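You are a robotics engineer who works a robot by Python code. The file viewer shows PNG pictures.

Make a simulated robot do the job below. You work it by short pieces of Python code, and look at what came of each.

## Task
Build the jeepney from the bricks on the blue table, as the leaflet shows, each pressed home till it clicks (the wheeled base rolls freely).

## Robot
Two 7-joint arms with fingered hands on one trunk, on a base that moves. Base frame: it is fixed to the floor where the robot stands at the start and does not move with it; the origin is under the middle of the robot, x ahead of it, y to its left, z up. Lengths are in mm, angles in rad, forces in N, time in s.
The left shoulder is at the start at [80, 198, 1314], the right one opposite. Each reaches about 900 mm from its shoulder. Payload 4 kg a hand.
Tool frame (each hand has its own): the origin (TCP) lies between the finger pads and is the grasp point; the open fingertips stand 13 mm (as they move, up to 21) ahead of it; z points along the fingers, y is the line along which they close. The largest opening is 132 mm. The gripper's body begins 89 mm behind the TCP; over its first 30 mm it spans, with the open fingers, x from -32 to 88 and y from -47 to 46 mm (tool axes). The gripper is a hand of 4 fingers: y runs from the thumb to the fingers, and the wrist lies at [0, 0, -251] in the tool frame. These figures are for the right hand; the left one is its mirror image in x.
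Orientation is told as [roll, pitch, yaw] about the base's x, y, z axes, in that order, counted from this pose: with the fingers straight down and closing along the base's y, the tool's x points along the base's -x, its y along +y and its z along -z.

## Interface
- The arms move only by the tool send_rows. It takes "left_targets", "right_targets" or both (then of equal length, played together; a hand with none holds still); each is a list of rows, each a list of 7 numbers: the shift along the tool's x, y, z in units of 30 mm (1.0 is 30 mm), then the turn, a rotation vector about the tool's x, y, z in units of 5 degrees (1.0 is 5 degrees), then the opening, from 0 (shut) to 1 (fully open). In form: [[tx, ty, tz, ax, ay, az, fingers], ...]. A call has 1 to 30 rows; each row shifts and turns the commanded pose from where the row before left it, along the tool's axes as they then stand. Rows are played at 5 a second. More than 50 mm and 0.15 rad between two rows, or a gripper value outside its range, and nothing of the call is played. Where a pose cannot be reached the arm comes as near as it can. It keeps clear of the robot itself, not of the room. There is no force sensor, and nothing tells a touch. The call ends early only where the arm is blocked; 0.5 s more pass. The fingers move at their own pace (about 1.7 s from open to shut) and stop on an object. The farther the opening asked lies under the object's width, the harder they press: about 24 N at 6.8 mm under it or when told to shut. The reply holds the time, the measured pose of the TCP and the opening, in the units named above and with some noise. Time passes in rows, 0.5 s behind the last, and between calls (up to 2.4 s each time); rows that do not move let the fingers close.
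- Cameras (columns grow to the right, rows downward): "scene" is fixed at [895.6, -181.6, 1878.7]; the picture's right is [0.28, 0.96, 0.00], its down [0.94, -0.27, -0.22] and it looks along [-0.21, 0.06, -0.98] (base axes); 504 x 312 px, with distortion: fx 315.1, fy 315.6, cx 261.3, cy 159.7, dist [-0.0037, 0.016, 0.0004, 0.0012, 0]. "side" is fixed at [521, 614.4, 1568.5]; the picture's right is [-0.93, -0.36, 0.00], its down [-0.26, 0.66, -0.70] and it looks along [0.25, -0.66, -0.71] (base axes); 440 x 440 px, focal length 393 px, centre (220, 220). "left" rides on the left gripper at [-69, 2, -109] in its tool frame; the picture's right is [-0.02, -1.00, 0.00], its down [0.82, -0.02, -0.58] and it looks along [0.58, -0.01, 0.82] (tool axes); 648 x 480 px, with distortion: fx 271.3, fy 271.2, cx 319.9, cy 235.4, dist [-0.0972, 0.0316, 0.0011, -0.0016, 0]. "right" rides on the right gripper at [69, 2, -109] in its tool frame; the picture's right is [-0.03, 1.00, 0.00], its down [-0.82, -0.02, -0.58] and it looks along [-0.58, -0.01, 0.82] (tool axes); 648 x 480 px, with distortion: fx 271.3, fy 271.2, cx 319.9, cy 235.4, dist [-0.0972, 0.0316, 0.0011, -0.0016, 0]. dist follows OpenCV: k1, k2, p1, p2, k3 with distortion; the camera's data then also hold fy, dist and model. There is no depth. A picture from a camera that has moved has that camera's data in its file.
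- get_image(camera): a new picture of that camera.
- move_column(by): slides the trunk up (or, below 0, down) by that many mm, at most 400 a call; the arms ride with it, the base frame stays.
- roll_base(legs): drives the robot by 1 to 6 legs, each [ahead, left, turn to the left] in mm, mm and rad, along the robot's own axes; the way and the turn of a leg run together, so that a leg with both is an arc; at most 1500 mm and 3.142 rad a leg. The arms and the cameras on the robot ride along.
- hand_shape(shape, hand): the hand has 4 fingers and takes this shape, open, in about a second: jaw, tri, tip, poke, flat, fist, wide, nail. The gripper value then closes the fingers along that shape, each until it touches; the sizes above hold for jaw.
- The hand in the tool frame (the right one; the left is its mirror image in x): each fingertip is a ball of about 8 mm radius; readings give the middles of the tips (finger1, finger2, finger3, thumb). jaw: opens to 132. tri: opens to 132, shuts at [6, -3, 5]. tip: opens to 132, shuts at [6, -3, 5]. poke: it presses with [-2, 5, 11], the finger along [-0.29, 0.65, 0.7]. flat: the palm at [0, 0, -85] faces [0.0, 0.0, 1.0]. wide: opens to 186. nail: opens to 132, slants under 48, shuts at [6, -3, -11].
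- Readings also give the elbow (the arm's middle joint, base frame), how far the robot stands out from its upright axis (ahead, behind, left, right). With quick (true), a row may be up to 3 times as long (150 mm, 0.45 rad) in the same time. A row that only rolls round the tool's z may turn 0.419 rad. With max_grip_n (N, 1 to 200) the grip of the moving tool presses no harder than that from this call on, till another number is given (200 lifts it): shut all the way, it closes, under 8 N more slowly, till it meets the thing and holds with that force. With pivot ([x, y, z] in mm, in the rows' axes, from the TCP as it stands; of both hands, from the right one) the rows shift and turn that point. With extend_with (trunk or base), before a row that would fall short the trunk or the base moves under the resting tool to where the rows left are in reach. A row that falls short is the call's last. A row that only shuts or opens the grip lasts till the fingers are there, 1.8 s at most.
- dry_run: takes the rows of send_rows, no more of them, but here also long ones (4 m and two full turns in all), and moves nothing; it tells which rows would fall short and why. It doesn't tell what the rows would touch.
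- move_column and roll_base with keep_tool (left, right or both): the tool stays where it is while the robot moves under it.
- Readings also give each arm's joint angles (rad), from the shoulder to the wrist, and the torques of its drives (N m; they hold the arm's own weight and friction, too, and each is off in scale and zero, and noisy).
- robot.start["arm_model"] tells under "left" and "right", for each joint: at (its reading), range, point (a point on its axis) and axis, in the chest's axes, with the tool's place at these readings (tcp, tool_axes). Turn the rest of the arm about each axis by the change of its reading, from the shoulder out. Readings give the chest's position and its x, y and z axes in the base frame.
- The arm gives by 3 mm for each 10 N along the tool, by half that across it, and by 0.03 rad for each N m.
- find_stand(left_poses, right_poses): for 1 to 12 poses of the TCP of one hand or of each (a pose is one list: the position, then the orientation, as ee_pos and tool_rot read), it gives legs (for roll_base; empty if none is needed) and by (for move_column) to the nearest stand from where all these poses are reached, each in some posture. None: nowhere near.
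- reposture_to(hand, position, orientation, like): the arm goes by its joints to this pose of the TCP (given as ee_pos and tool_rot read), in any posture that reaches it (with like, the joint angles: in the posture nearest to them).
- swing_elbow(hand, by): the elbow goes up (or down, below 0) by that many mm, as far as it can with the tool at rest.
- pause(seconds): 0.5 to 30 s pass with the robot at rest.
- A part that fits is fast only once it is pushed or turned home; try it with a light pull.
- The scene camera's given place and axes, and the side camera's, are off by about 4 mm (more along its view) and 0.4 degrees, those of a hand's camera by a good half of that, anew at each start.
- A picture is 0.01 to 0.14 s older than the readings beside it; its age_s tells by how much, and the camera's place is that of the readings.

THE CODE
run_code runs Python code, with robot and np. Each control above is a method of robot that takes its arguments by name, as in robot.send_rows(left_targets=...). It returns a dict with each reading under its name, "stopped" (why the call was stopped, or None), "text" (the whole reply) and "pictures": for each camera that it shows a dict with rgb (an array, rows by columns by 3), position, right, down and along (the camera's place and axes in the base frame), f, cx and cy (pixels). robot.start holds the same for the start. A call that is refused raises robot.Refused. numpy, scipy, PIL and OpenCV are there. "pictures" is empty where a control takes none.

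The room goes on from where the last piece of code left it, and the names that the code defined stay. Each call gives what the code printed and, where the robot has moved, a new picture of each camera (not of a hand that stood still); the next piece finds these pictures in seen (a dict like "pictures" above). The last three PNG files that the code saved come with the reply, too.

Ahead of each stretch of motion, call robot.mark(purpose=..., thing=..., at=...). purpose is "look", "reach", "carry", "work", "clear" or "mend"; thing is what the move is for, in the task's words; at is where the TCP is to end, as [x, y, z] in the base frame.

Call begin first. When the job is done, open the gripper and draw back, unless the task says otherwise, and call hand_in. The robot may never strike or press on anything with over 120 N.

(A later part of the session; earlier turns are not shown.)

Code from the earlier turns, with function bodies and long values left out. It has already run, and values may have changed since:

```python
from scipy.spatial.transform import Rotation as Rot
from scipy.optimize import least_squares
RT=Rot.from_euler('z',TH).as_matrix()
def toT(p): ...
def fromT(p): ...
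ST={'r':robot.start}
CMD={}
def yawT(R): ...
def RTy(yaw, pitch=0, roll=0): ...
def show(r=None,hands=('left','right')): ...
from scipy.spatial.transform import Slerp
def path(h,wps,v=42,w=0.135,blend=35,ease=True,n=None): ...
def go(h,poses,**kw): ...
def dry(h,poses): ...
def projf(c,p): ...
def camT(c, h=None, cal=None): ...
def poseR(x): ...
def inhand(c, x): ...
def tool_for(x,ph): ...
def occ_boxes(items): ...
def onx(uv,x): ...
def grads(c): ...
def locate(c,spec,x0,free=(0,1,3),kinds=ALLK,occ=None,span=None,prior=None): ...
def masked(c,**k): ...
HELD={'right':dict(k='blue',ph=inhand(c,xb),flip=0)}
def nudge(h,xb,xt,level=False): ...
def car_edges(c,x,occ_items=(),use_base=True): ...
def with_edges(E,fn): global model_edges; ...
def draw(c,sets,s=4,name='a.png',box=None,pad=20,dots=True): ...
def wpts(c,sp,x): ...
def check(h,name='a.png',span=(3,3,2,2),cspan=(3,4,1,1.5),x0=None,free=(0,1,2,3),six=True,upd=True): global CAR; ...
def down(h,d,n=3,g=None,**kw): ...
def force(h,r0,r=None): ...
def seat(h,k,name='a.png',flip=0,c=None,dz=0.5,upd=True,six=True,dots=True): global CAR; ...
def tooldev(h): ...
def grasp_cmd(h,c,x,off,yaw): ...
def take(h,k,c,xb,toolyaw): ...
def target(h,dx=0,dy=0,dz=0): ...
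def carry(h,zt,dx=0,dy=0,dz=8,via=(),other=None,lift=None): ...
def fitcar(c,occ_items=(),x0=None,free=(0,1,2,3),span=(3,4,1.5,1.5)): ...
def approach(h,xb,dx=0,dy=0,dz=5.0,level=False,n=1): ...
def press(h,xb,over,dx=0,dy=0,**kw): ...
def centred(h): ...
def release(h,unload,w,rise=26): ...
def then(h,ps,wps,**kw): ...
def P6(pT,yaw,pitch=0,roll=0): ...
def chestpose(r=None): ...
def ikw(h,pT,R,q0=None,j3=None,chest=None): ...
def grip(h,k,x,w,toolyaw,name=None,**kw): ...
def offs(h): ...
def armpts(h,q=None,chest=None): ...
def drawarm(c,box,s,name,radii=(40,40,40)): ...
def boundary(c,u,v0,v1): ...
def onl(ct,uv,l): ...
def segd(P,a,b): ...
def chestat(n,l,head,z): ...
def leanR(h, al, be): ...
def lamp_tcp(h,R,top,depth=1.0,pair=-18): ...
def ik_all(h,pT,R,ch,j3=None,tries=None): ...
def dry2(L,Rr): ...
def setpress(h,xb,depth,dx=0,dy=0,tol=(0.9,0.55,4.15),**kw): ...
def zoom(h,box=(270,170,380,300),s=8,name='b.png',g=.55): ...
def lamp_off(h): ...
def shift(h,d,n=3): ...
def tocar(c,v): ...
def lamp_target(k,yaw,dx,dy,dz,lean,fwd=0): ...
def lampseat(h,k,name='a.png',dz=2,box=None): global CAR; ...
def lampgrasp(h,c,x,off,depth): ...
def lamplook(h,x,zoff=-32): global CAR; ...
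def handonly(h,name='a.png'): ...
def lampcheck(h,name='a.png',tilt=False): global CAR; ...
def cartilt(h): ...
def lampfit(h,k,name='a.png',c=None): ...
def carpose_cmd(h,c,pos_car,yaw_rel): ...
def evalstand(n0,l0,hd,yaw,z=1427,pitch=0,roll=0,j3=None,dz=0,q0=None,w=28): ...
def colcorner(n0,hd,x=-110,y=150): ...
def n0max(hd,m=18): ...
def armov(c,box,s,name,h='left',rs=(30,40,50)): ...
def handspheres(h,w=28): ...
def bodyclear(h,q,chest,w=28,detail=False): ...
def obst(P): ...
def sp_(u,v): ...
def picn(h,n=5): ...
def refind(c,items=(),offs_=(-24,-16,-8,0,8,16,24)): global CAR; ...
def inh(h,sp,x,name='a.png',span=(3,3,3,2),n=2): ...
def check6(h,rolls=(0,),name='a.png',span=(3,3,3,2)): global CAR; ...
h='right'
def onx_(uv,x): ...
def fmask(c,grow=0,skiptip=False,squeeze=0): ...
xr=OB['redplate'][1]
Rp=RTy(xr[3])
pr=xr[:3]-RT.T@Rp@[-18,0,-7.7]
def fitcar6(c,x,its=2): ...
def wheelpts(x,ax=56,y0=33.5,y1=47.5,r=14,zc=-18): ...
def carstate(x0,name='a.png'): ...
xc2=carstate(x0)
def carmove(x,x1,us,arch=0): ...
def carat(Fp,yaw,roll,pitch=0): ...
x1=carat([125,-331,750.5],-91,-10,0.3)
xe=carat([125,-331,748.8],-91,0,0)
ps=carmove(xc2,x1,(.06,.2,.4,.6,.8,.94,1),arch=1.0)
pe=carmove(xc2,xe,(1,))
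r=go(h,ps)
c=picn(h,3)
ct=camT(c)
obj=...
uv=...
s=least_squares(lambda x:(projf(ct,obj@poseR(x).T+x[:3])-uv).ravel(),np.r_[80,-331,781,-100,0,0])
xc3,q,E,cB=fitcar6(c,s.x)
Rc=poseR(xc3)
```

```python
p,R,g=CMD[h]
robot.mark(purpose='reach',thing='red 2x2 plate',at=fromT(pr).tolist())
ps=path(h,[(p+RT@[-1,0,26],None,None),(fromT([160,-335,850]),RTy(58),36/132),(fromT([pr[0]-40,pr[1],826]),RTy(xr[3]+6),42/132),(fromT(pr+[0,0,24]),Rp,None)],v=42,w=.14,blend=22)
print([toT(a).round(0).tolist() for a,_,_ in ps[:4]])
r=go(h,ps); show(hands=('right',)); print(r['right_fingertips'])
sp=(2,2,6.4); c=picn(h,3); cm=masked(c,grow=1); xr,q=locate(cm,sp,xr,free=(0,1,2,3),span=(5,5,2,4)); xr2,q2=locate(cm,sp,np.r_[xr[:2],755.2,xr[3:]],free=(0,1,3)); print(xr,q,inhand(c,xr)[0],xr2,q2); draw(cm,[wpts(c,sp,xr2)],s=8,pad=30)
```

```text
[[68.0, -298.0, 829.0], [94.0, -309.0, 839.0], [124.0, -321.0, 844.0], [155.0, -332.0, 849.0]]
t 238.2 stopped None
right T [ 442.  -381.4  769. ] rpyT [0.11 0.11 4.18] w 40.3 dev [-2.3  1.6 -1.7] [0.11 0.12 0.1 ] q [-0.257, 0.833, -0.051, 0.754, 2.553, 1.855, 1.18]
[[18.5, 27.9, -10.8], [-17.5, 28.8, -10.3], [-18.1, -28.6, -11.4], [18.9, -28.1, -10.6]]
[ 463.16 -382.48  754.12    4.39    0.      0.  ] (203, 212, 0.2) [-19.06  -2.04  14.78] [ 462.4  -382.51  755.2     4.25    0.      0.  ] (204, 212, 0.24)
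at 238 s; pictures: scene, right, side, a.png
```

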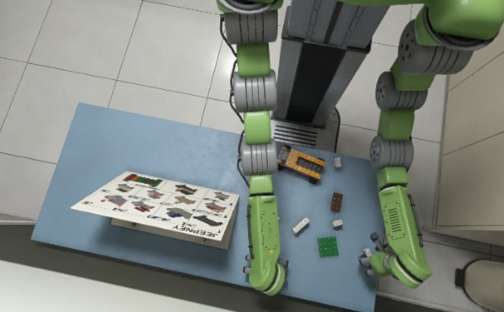

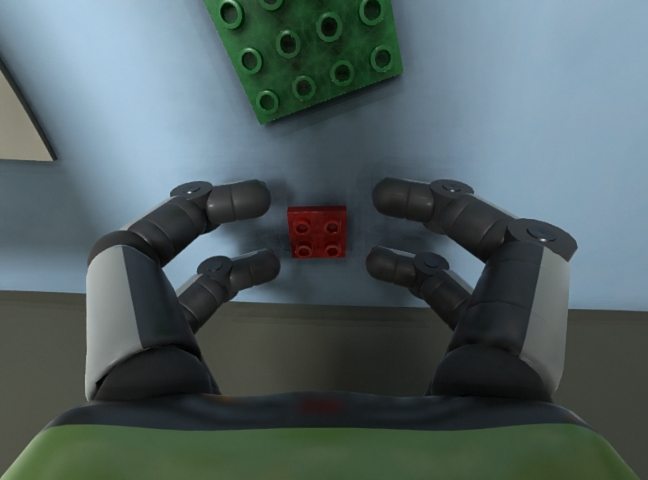

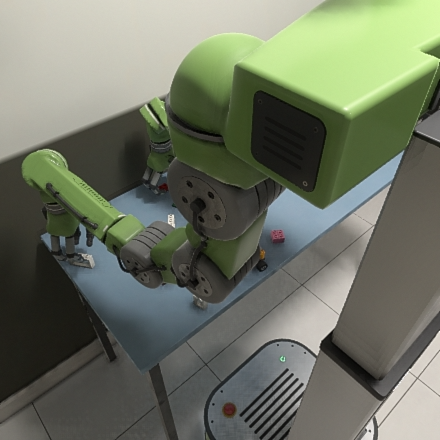

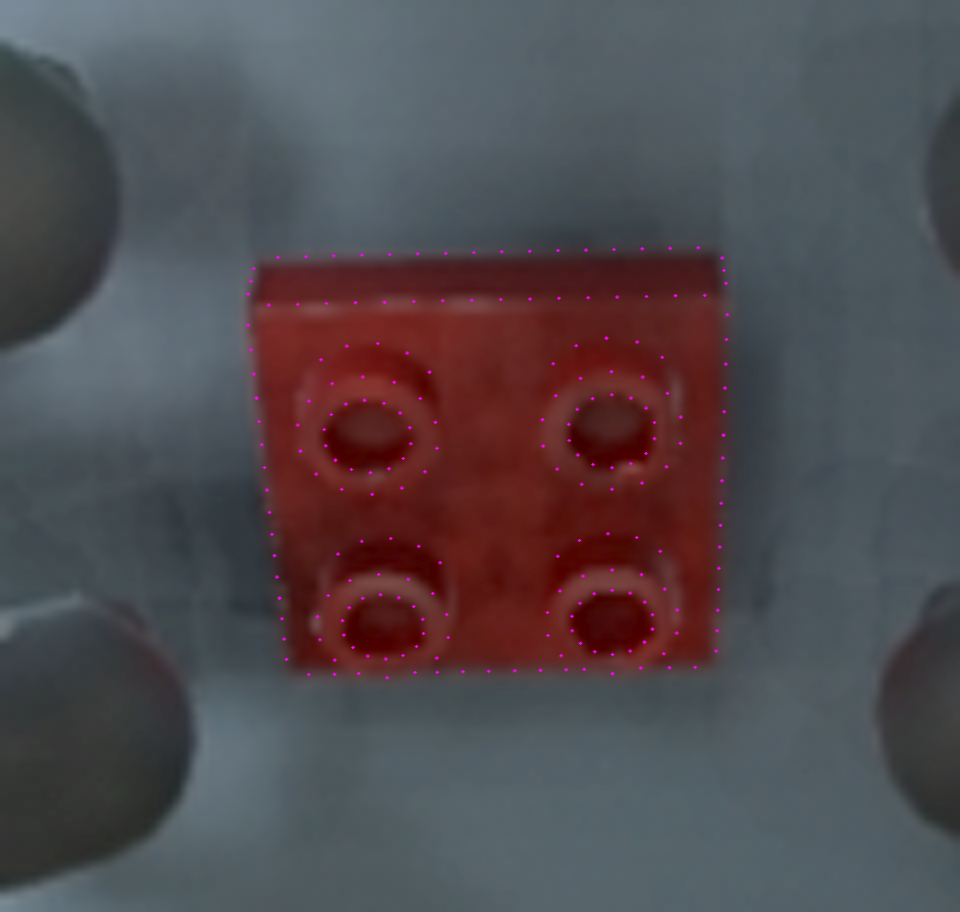

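```python
xr=(xr+xr2)/2; p,R=grasp_cmd(h,c,xr,(-18,0.2,-7.7),xr[3]); rb=ST['r']; g=CMD[h][2]
r=go(h,[(p+[0,0,z],R,g) for z in (16,8,3.5,.8,-.9)]); show(hands=('right',)); print(force(h,rb)); c,xr,x6=inh(h,sp,xr)
```

```text
t 239.8 stopped None
right T [ 444.9 -383.2  746.9] rpyT [0.11 0.   4.18] w 40.3 dev [-0.2  2.  -1. ] [ 0.1  -0.06 -0.04] q [-0.251, 0.894, -0.108, 0.653, 2.616, 1.719, 1.236]
0.7
right [ 462.78 -381.67  753.77    4.16] (186, 211, 0.23) tilt [-0.08  0.08] in hand [-18.85   0.94  -6.26] w 40.3 [[27.9, -10.8], [28.4, -11.3], [-28.6, -11.4], [-28.1, -10.6]]
at 240 s; pictures: scene, right, side, a.png
```

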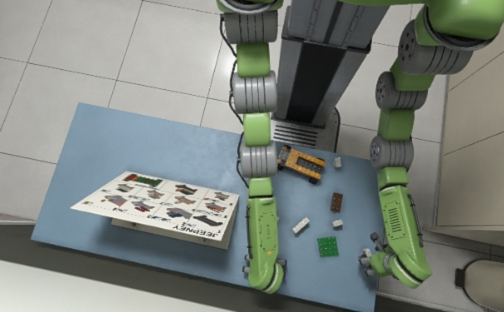

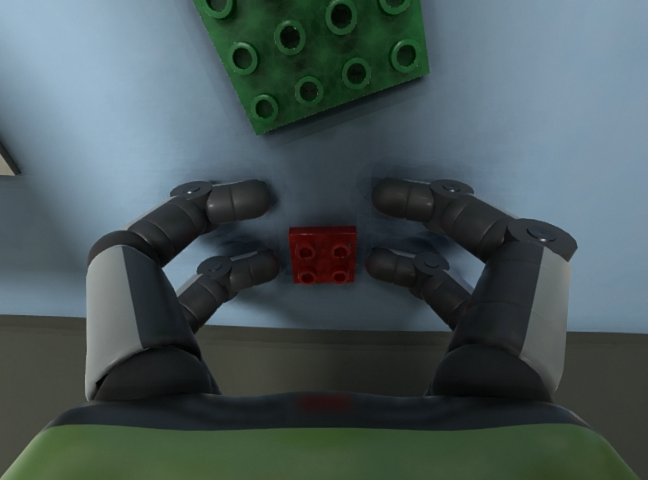

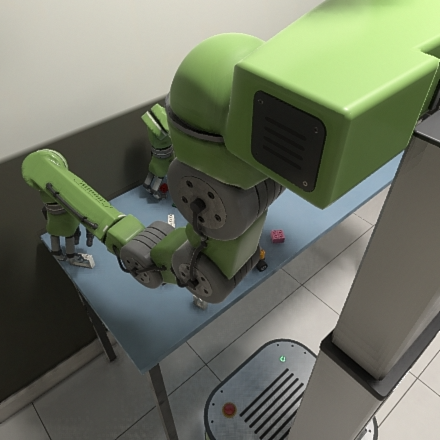

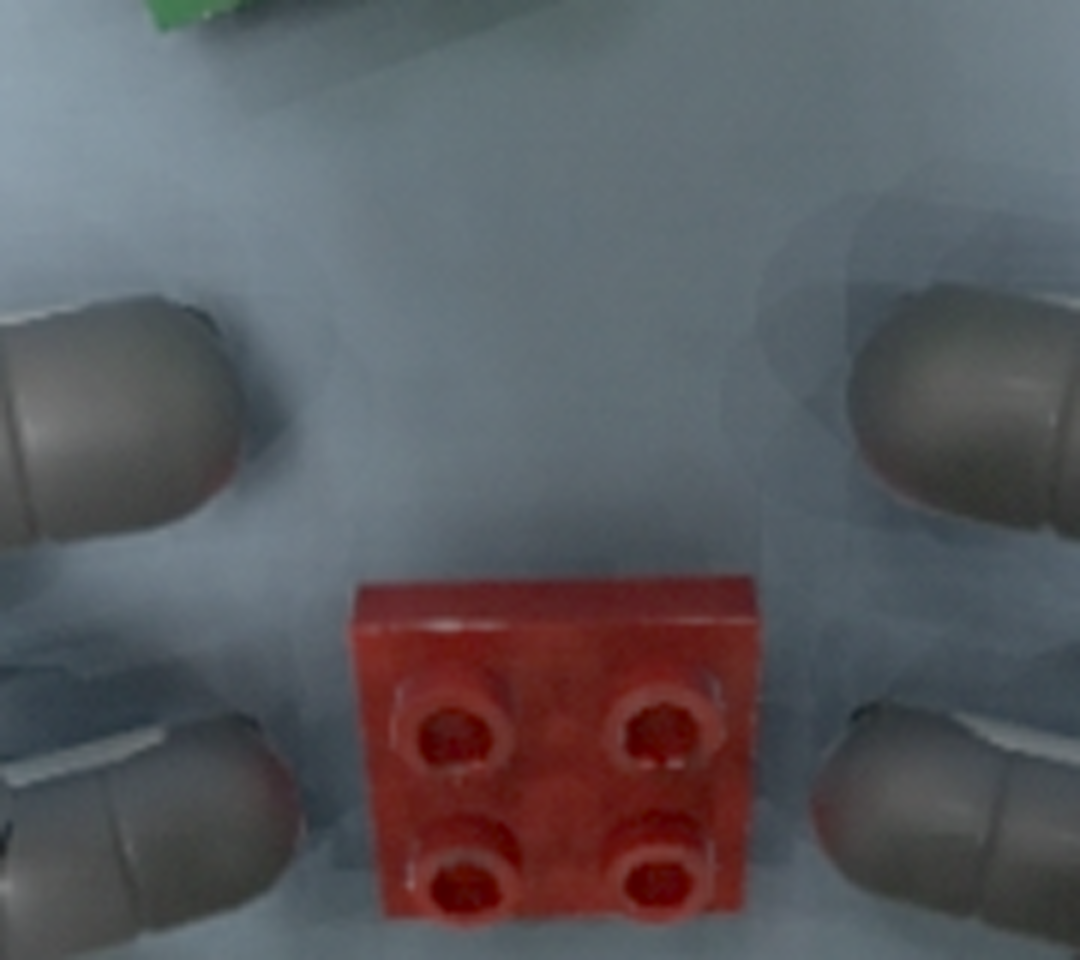

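```python
p,R,g=CMD[h]; p=p+R@[0,.6,0]-[0,0,1.8]
r=go(h,[(p,R,g),(p,R,g)]+[(p,R,0)]*7,max_grip_n=5); print(force(h,rb)); c,xr,x6=inh(h,sp,xr,name='b.png')
robot.mark(purpose='carry',thing='red 2x2 plate',at=(p+[0,0,11]).tolist())
r=go(h,[(p+[0,0,z],R,0) for z in (3,7,11)]); c,x1,x6=inh(h,sp,xr+[0,0,7,0,0,0],span=(3,3,5,3))
```

```text
2.6
right [ 461.63 -380.09  754.83    4.43] (196, 211, 0.24) tilt [ 0.01 -0.07] in hand [-17.98   0.78  -7.8 ] w 16.0 [[4.3, -11.0], [22.7, -11.1], [-23.2, -10.8], [-11.5, -11.4]]
right [ 463.71 -381.87  754.01    4.24] (178, 212, 0.25) tilt [-0.03  0.24] in hand [-17.93  -0.08   3.47] w 10.6 [[4.9, -10.2], [22.5, -10.7], [-21.3, -10.9], [-7.9, -10.9]]
at 244 s; pictures: scene, right, side, b.png, a.png
```

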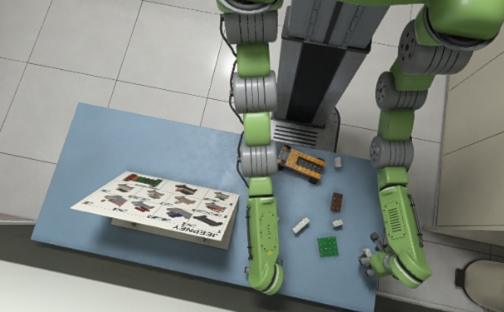

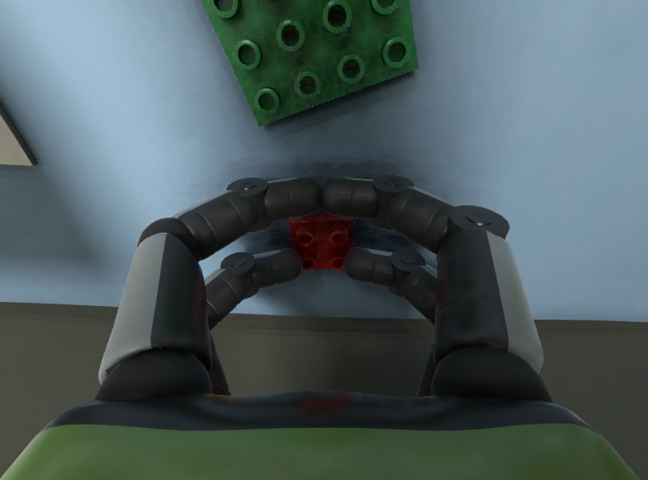

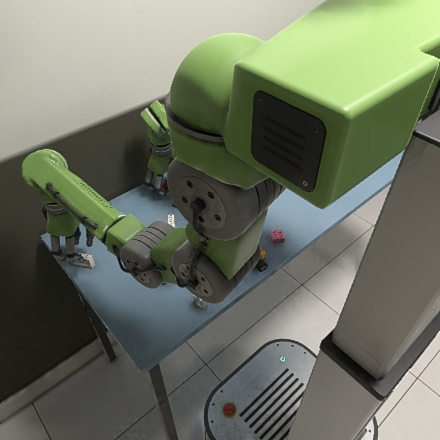

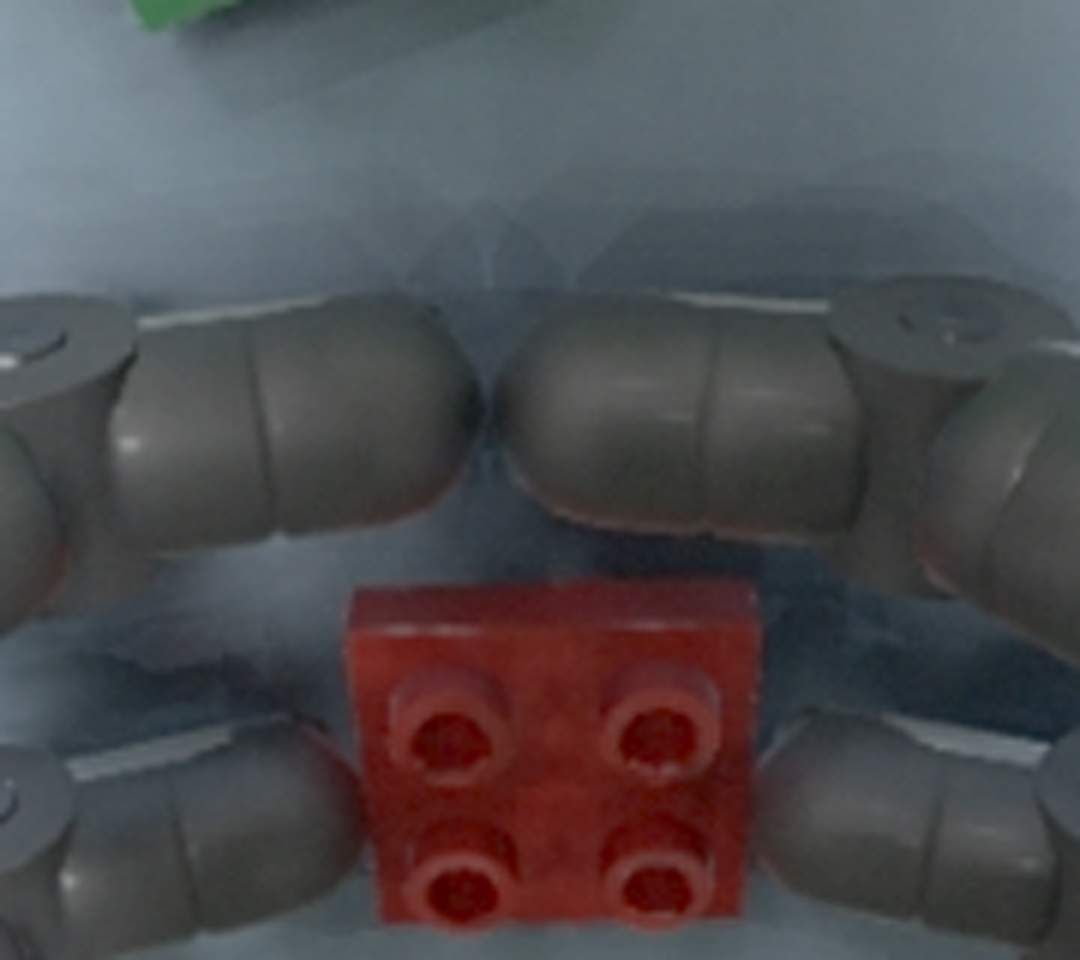

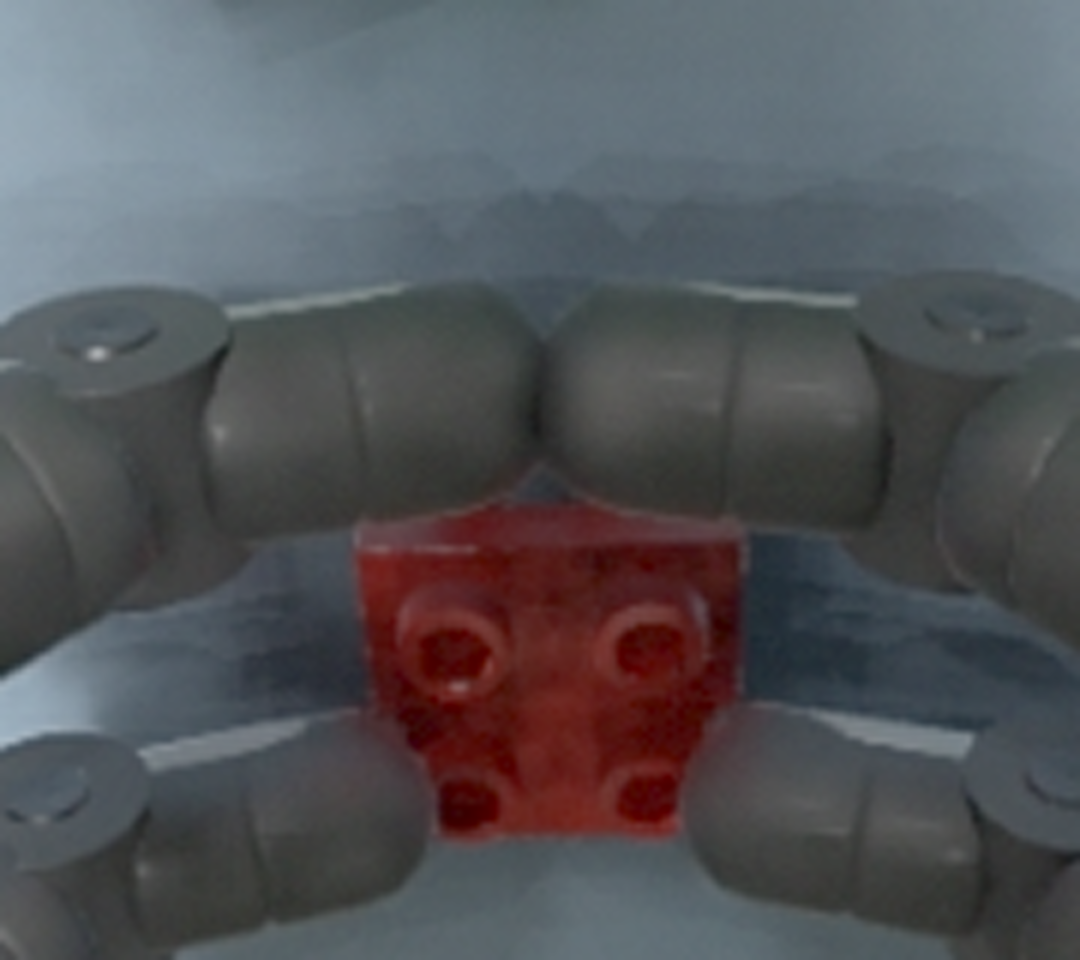

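```python
robot.mark(purpose='mend',thing='red 2x2 plate',at=p.tolist())
r=go(h,[(p+[0,0,11],R,40/132),(p+[0,0,5],R,40/132),(p+[0,0,1.5],R,40/132),(p,R,40/132),(p,R,40/132),(p,R,22/132),(p,R,22/132),(p,R,22/132)],max_grip_n=12); print(force(h,rb)); c,xr,x6=inh(h,sp,xr)
```

```text
2.1
right [ 461.98 -382.14  754.54    4.86] (186, 211, 0.27) tilt [-0.18  0.05] in hand [-17.83   0.61  -7.03] w 27.1 [[18.0, -11.5], [22.5, -10.7], [-21.3, -10.9], [-20.8, -11.2]]
at 247 s; pictures: scene, right, side, a.png
```

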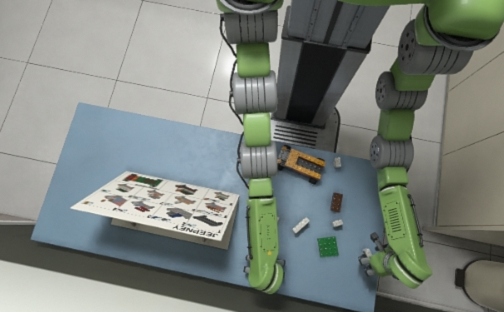

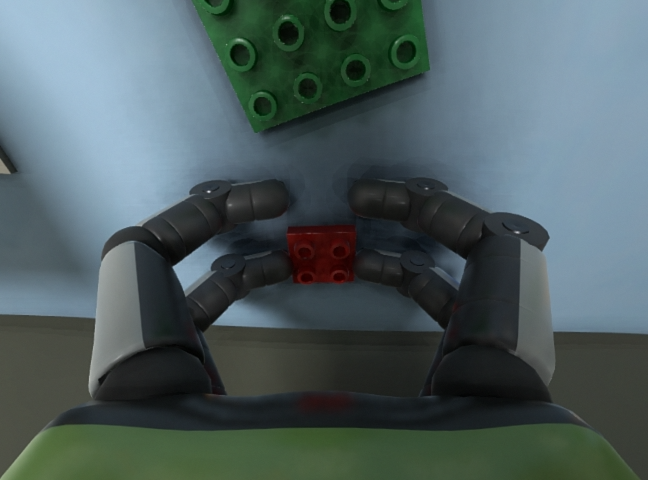

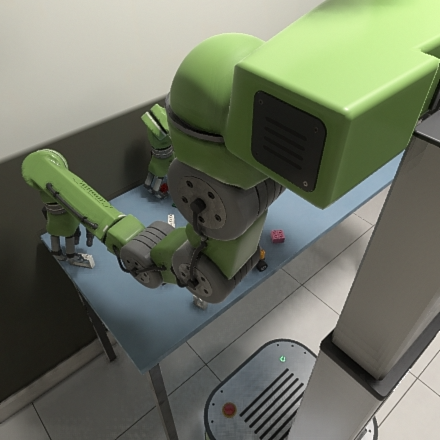

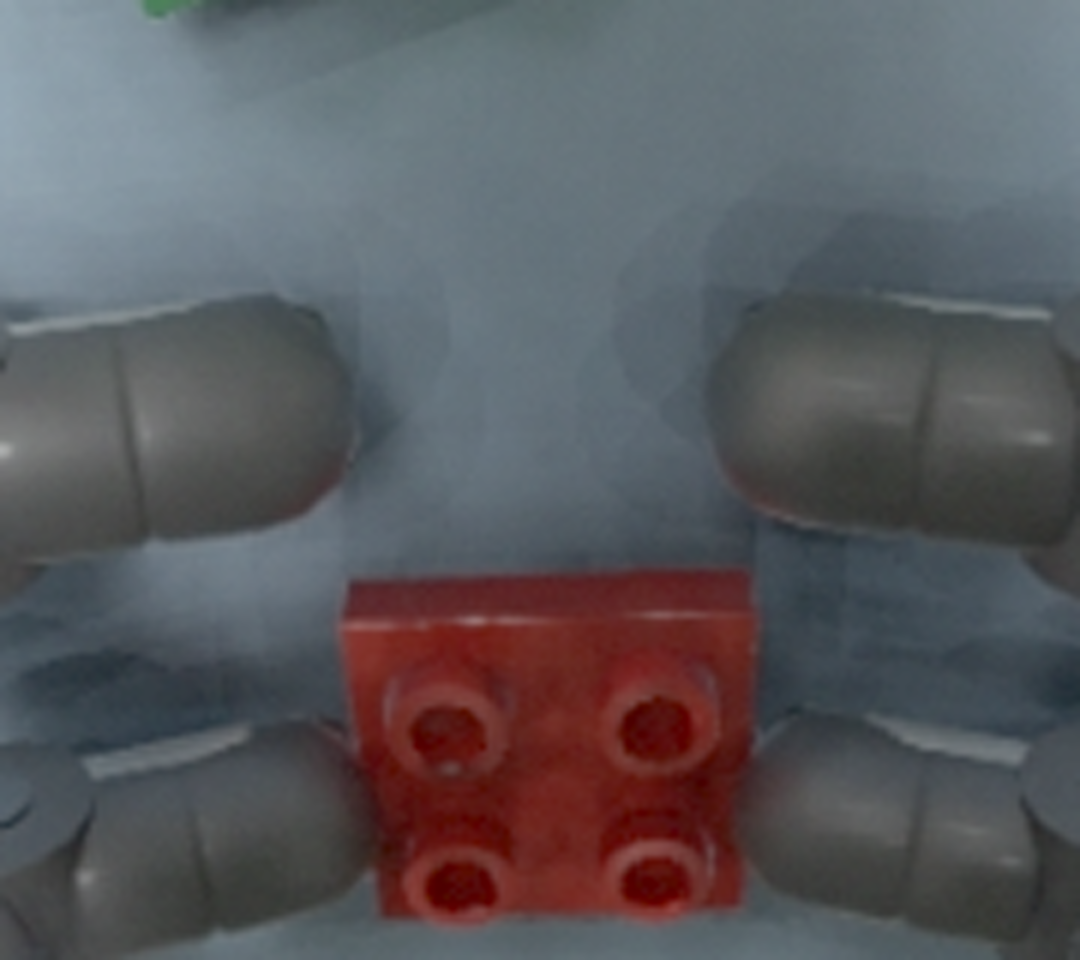

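```python
g=CMD[h][2]; robot.mark(purpose='carry',thing='red 2x2 plate',at=(p+[0,0,10]).tolist())
r=go(h,[(p+[0,0,z],R,g) for z in (0,2,4,7,10)]); c,x1,x6=inh(h,sp,xr+[0,0,5,0,0,0],span=(3,3,5,3))
```

```text
right [ 461.57 -383.77  757.27    3.91] (184, 212, 0.28) tilt [-0.06 -0.25] in hand [-17.49   0.51  -1.57] w 22.8 [[18.5, -10.7], [19.5, -10.5], [-20.6, -10.2], [-18.7, -12.0]]
at 249 s; pictures: scene, right, side, a.png
```

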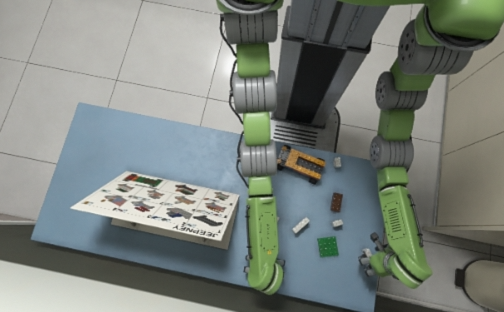

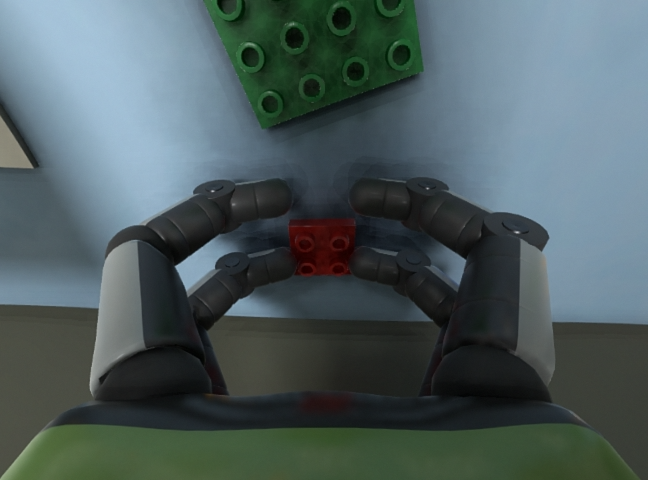

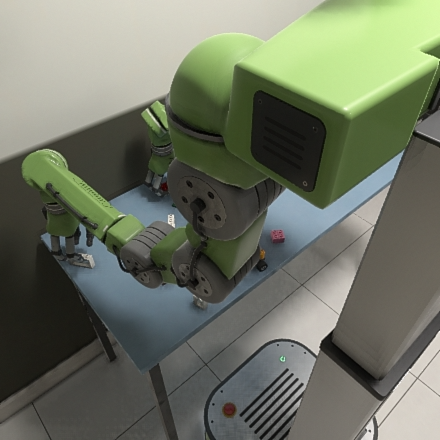

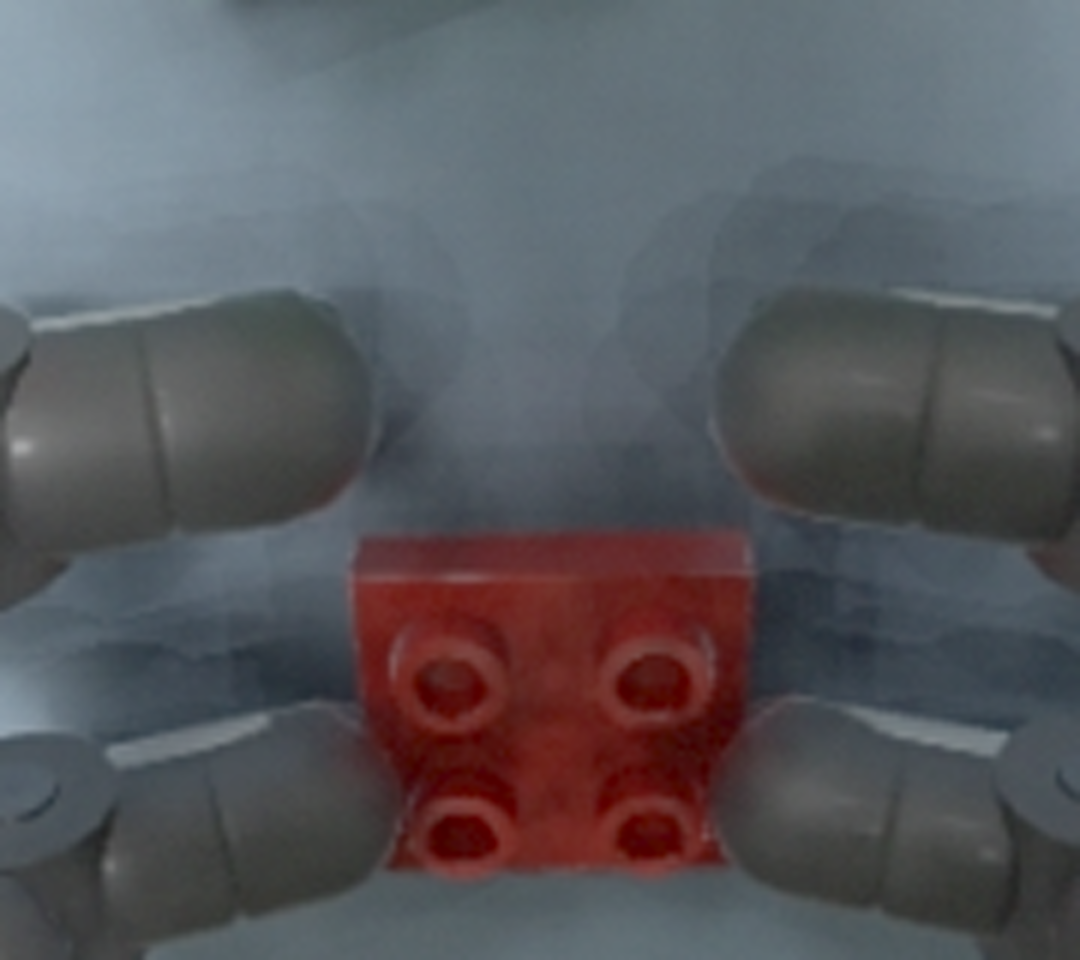

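```python
p1=CMD[h][0]; p2=p1-[0,0,7.3]; robot.mark(purpose='mend',thing='red 2x2 plate',at=p2.tolist())
r=go(h,[(p1-[0,0,2.6],R,g),(p1-[0,0,2.6],R,32/132),(p1-[0,0,5.5],R,32/132),(p2,R,32/132),(p2,R,32/132)],max_grip_n=12); c,xr,x6=inh(h,sp,xr,name='b.png')
r=go(h,[(p2,R,16/132)]*4); print(force(h,rb)); c,xr,x6=inh(h,sp,xr)
```

```text
right [ 463.63 -383.1   755.62    4.8 ] (192, 211, 0.25) tilt [-0.05 -0.75] in hand [-17.47   0.28  -5.88] w 31.3 [[24.2, -10.7], [23.9, -11.4], [-25.0, -11.2], [-24.4, -11.3]]
2.2
right [ 462.62 -382.87  754.75    4.37] (181, 212, 0.22) tilt [-0.01 -0.3 ] in hand [-16.6    0.9   -4.76] w 21.6 [[12.1, -12.9], [21.0, -10.7], [-21.0, -11.5], [-17.0, -13.2]]
at 256 s; pictures: scene, right, side, b.png, a.png
```

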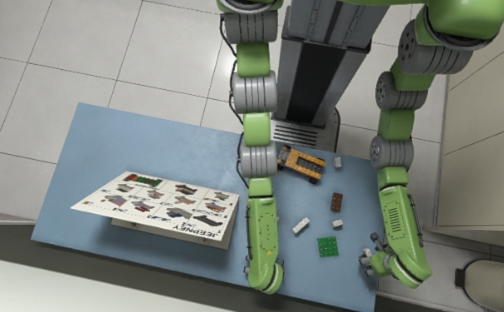

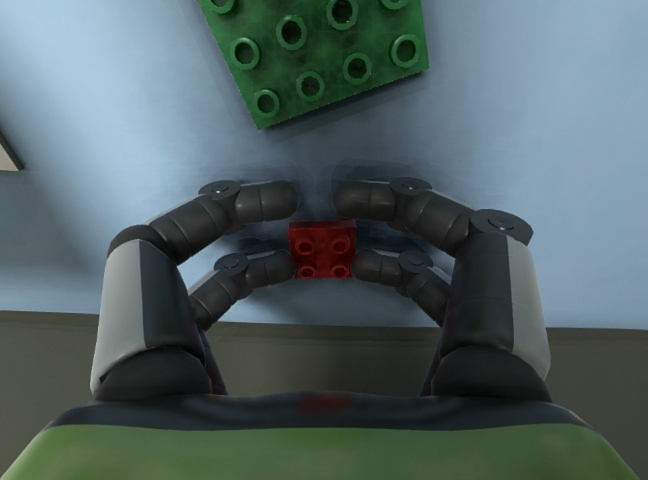

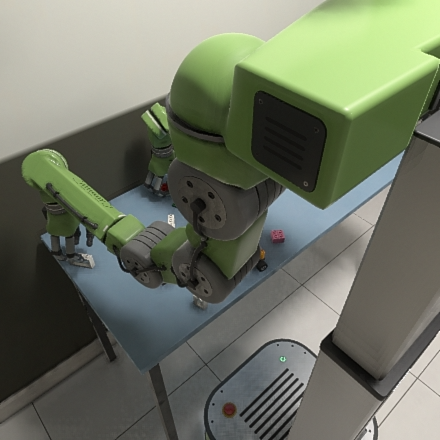

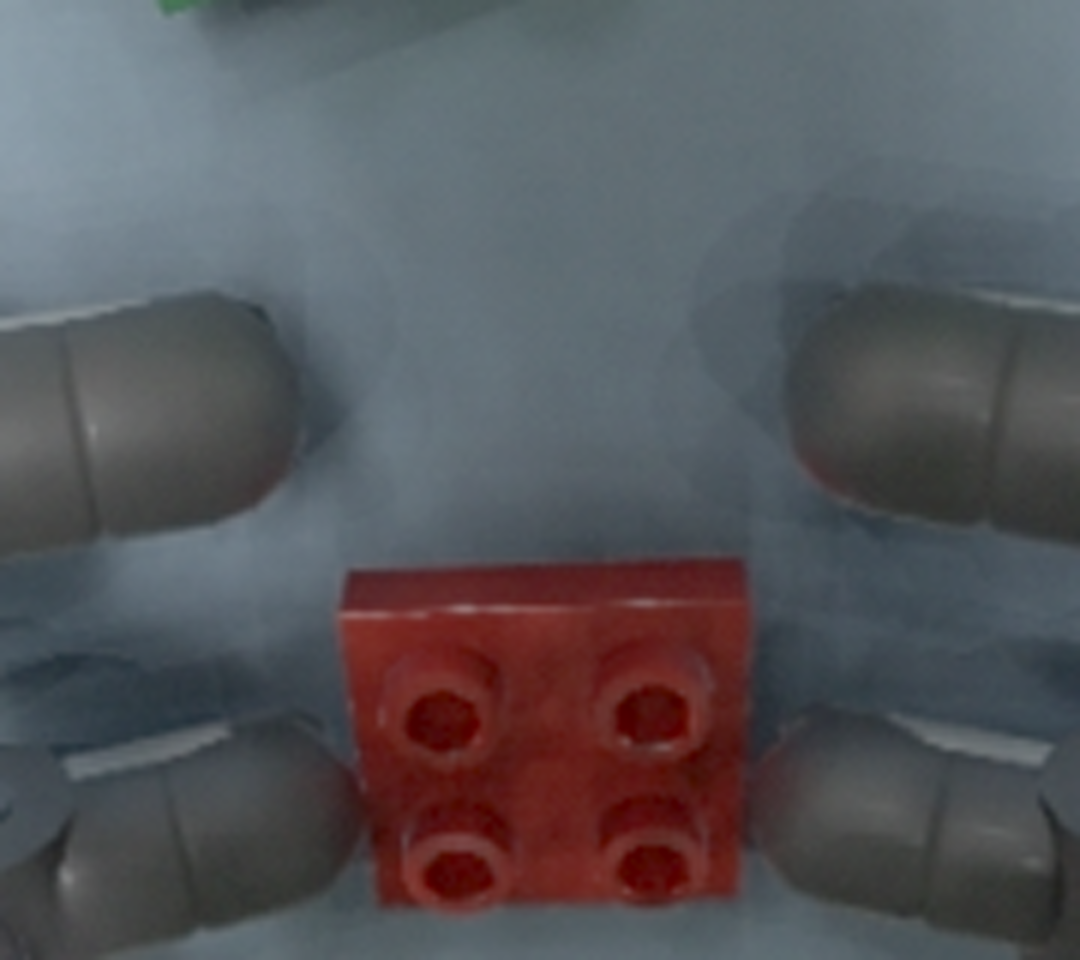

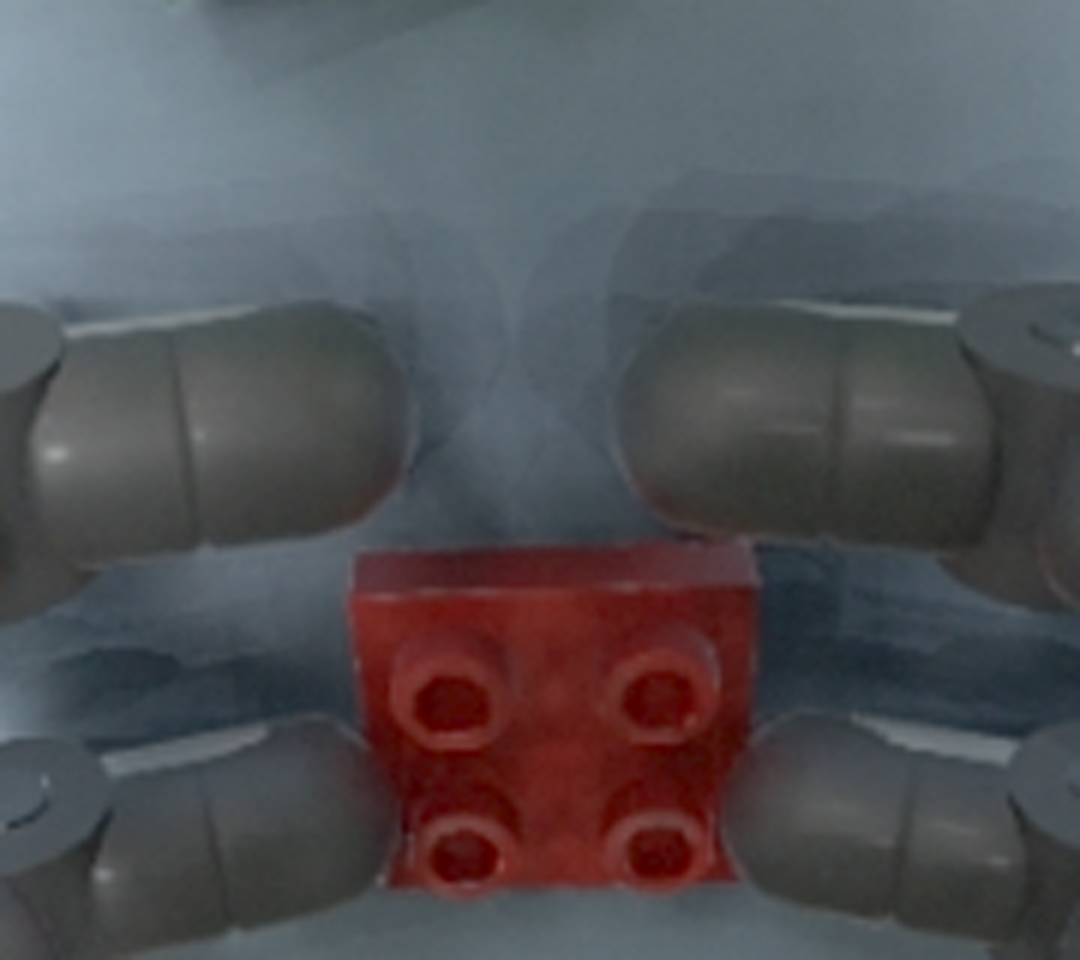

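```python
g=CMD[h][2]; robot.mark(purpose='carry',thing='red 2x2 plate',at=(p2+[0,0,10]).tolist())
r=go(h,[(p2+[0,0,z],R,g) for z in (2,4,7,10)]); c,x1,x6=inh(h,sp,xr+[0,0,6,0,0,0],span=(3,3,5,3))
```

```text
right [ 460.87 -382.78  762.55    4.23] (177, 212, 0.23) tilt [ 0.05 -0.32] in hand [-16.67   1.1   -3.55] w 18.0 [[7.5, -14.8], [21.0, -10.7], [-19.5, -11.2], [-13.5, -13.9]]
at 257 s; pictures: scene, right, side, a.png
```

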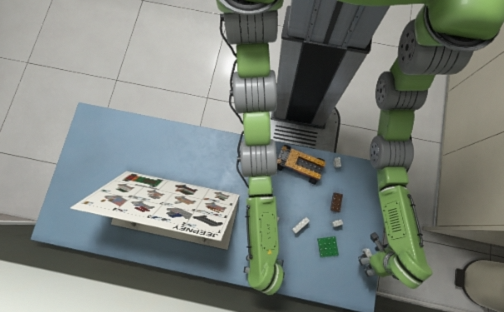

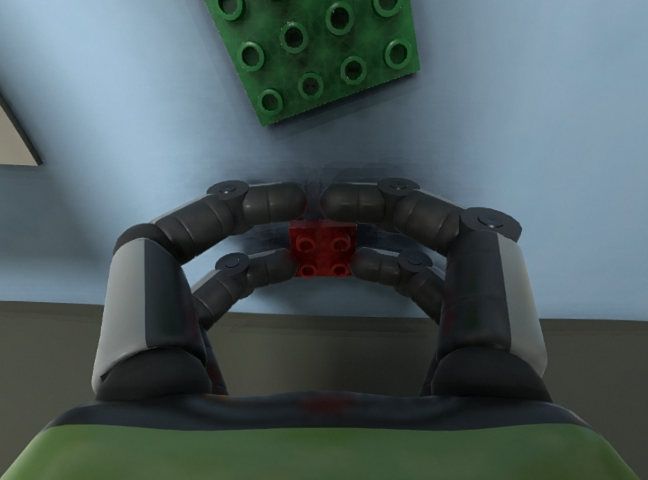

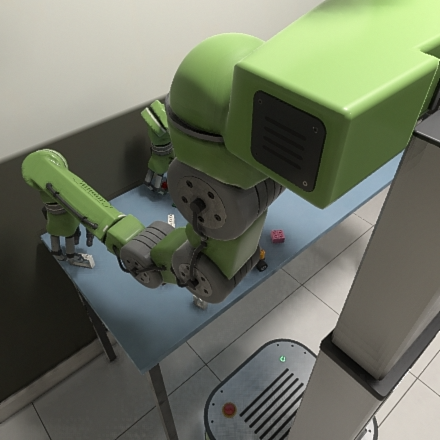

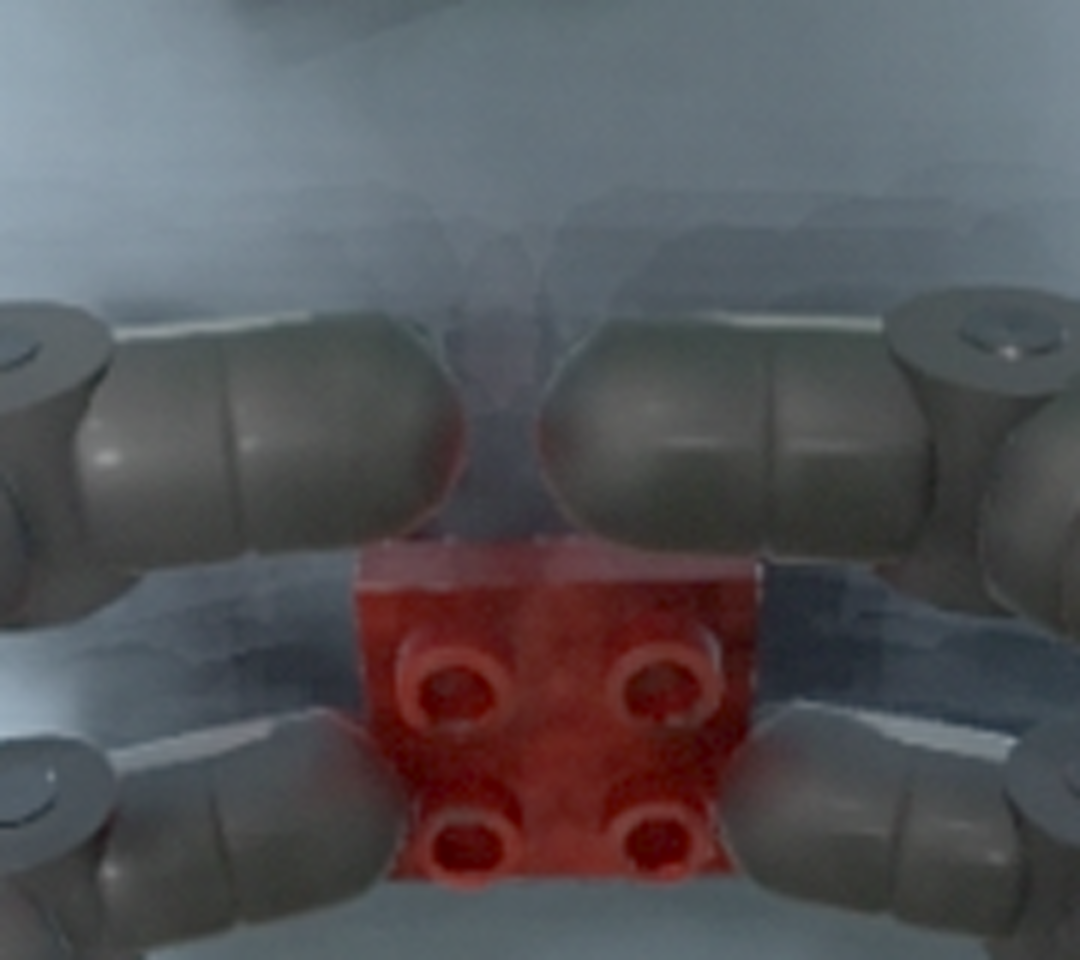

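```python
r=robot.pause(seconds=1.5); ST['r']=r; c,x1,x6=inh(h,sp,x1,n=4)
```

```text
right [ 460.45 -383.61  760.92    3.53] (176, 212, 0.24) tilt [ 0.7 -0.4] in hand [-16.21   0.4   -2.08] w 18.1 [[16.2, -10.5], [19.7, -9.1], [-20.2, -8.9], [-15.8, -11.3]]
at 259 s; pictures: scene, side, a.png
```

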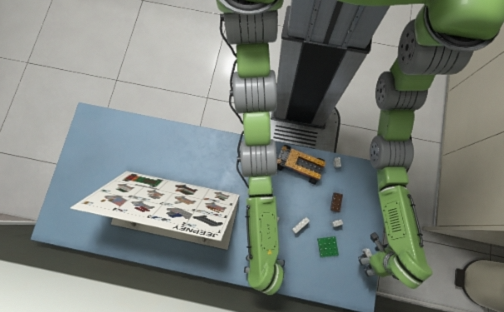

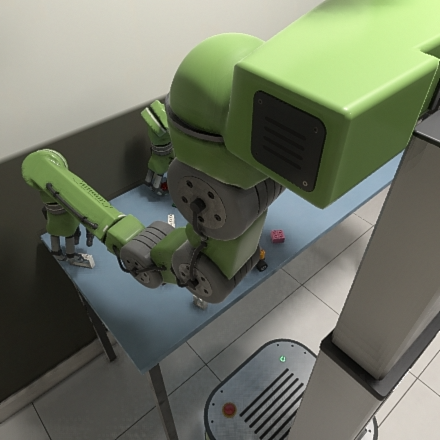

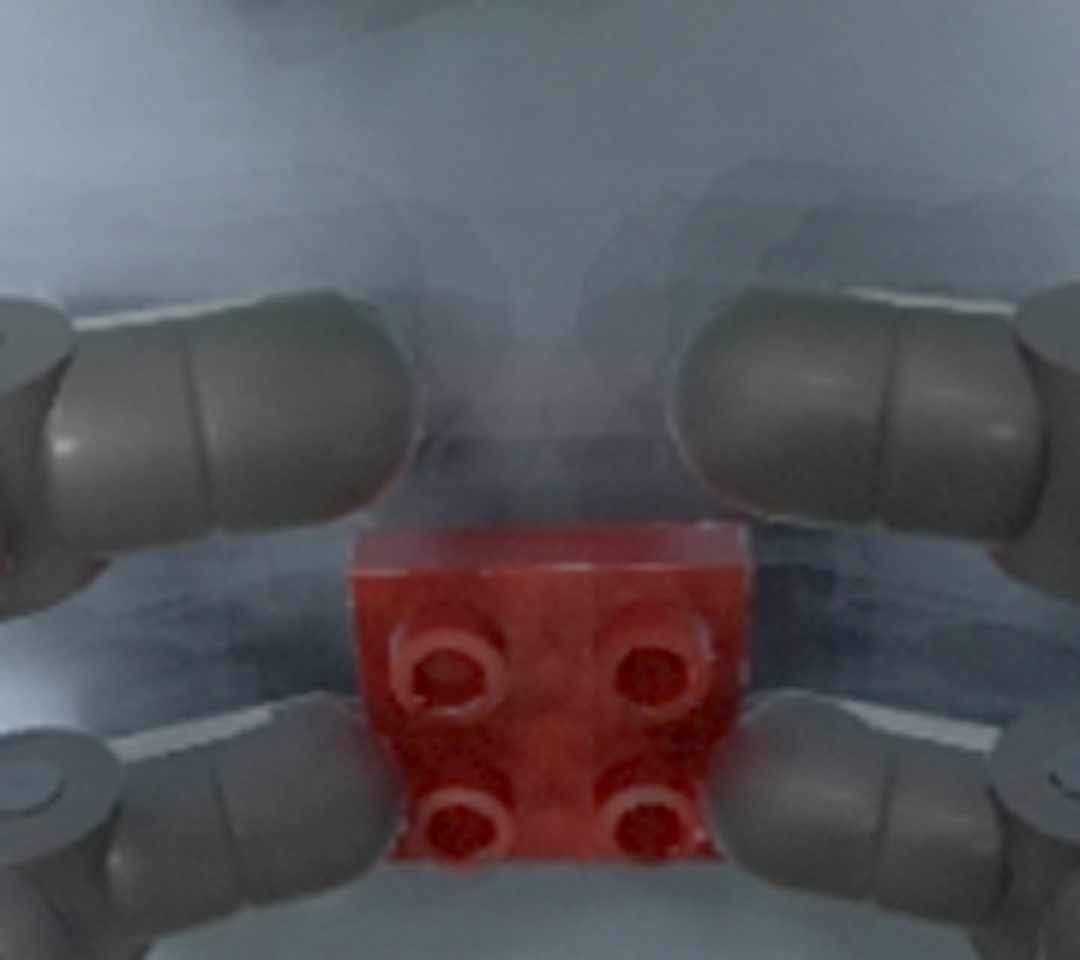

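```python
take(h,'redplate',c,x1,79)
pT,R=tool_for(target(h,3,0,10),HELD[h]['ph']); a=CMD[h][0]; sl=Slerp([0,1],Rot.from_matrix([CMD[h][1],R])); print(toT(pT),yawT(R))
ps=path(h,[(a+[0,0,22],None,None),(fromT([340,-388,815]),sl(.25).as_matrix(),None),(np.r_[pT[:2],832],R,None),(pT,R,None)],v=36,w=.12,blend=25); print(len(ps),dry(h,ps))
robot.mark(purpose='carry',thing='red 2x2 plate',at=pT.tolist())
r=go(h,ps,max_grip_n=8); show(hands=('right',)); print(r['right_fingertips']); xb=check6(h,rolls=(0,),span=(3,3,3,3))
```

```text
flip (np.float64(0.68698361190485), 180)
[  64.82 -410.27  814.55] [-0.03 -0.1  79.69]
14 every row is in reach
right fingertips at the last pose, as now bent (base frame): [[641.0, -58.0, 825.0], [660.0, -27.0, 824.0], [691.0, -52.0, 824.0], [665.0, -78.0, 825.0]]
t 262.4 stopped None
right T [  64.7 -408.8  815.1] rpyT [ 0.06  0.   79.64] w 15.8 dev [-0.1  1.5  0.5] [-0.08  0.1  -0.05] q [-0.606, -0.742, 0.712, 1.981, 2.124, 2.541, -0.218]
[[18.5, 16.2, -10.5], [-18.5, 15.9, -10.4], [-18.0, -16.0, -11.3], [19.2, -15.8, -11.3]]
part [  68.91 -391.77  819.34   85.4     5.16    0.82] (82, 229, 0.36) in hand [-18.45  -0.23  -5.15] | car [  80.38 -328.13  779.15 -100.9 ] (1137, 1468, 0.24)
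BOTTOM OFF x 0.87 y 0.27 up 14.54 yaw 6.31 roll 5.2 pitch 0.8
at 262 s; pictures: scene, right, side, a.png
```

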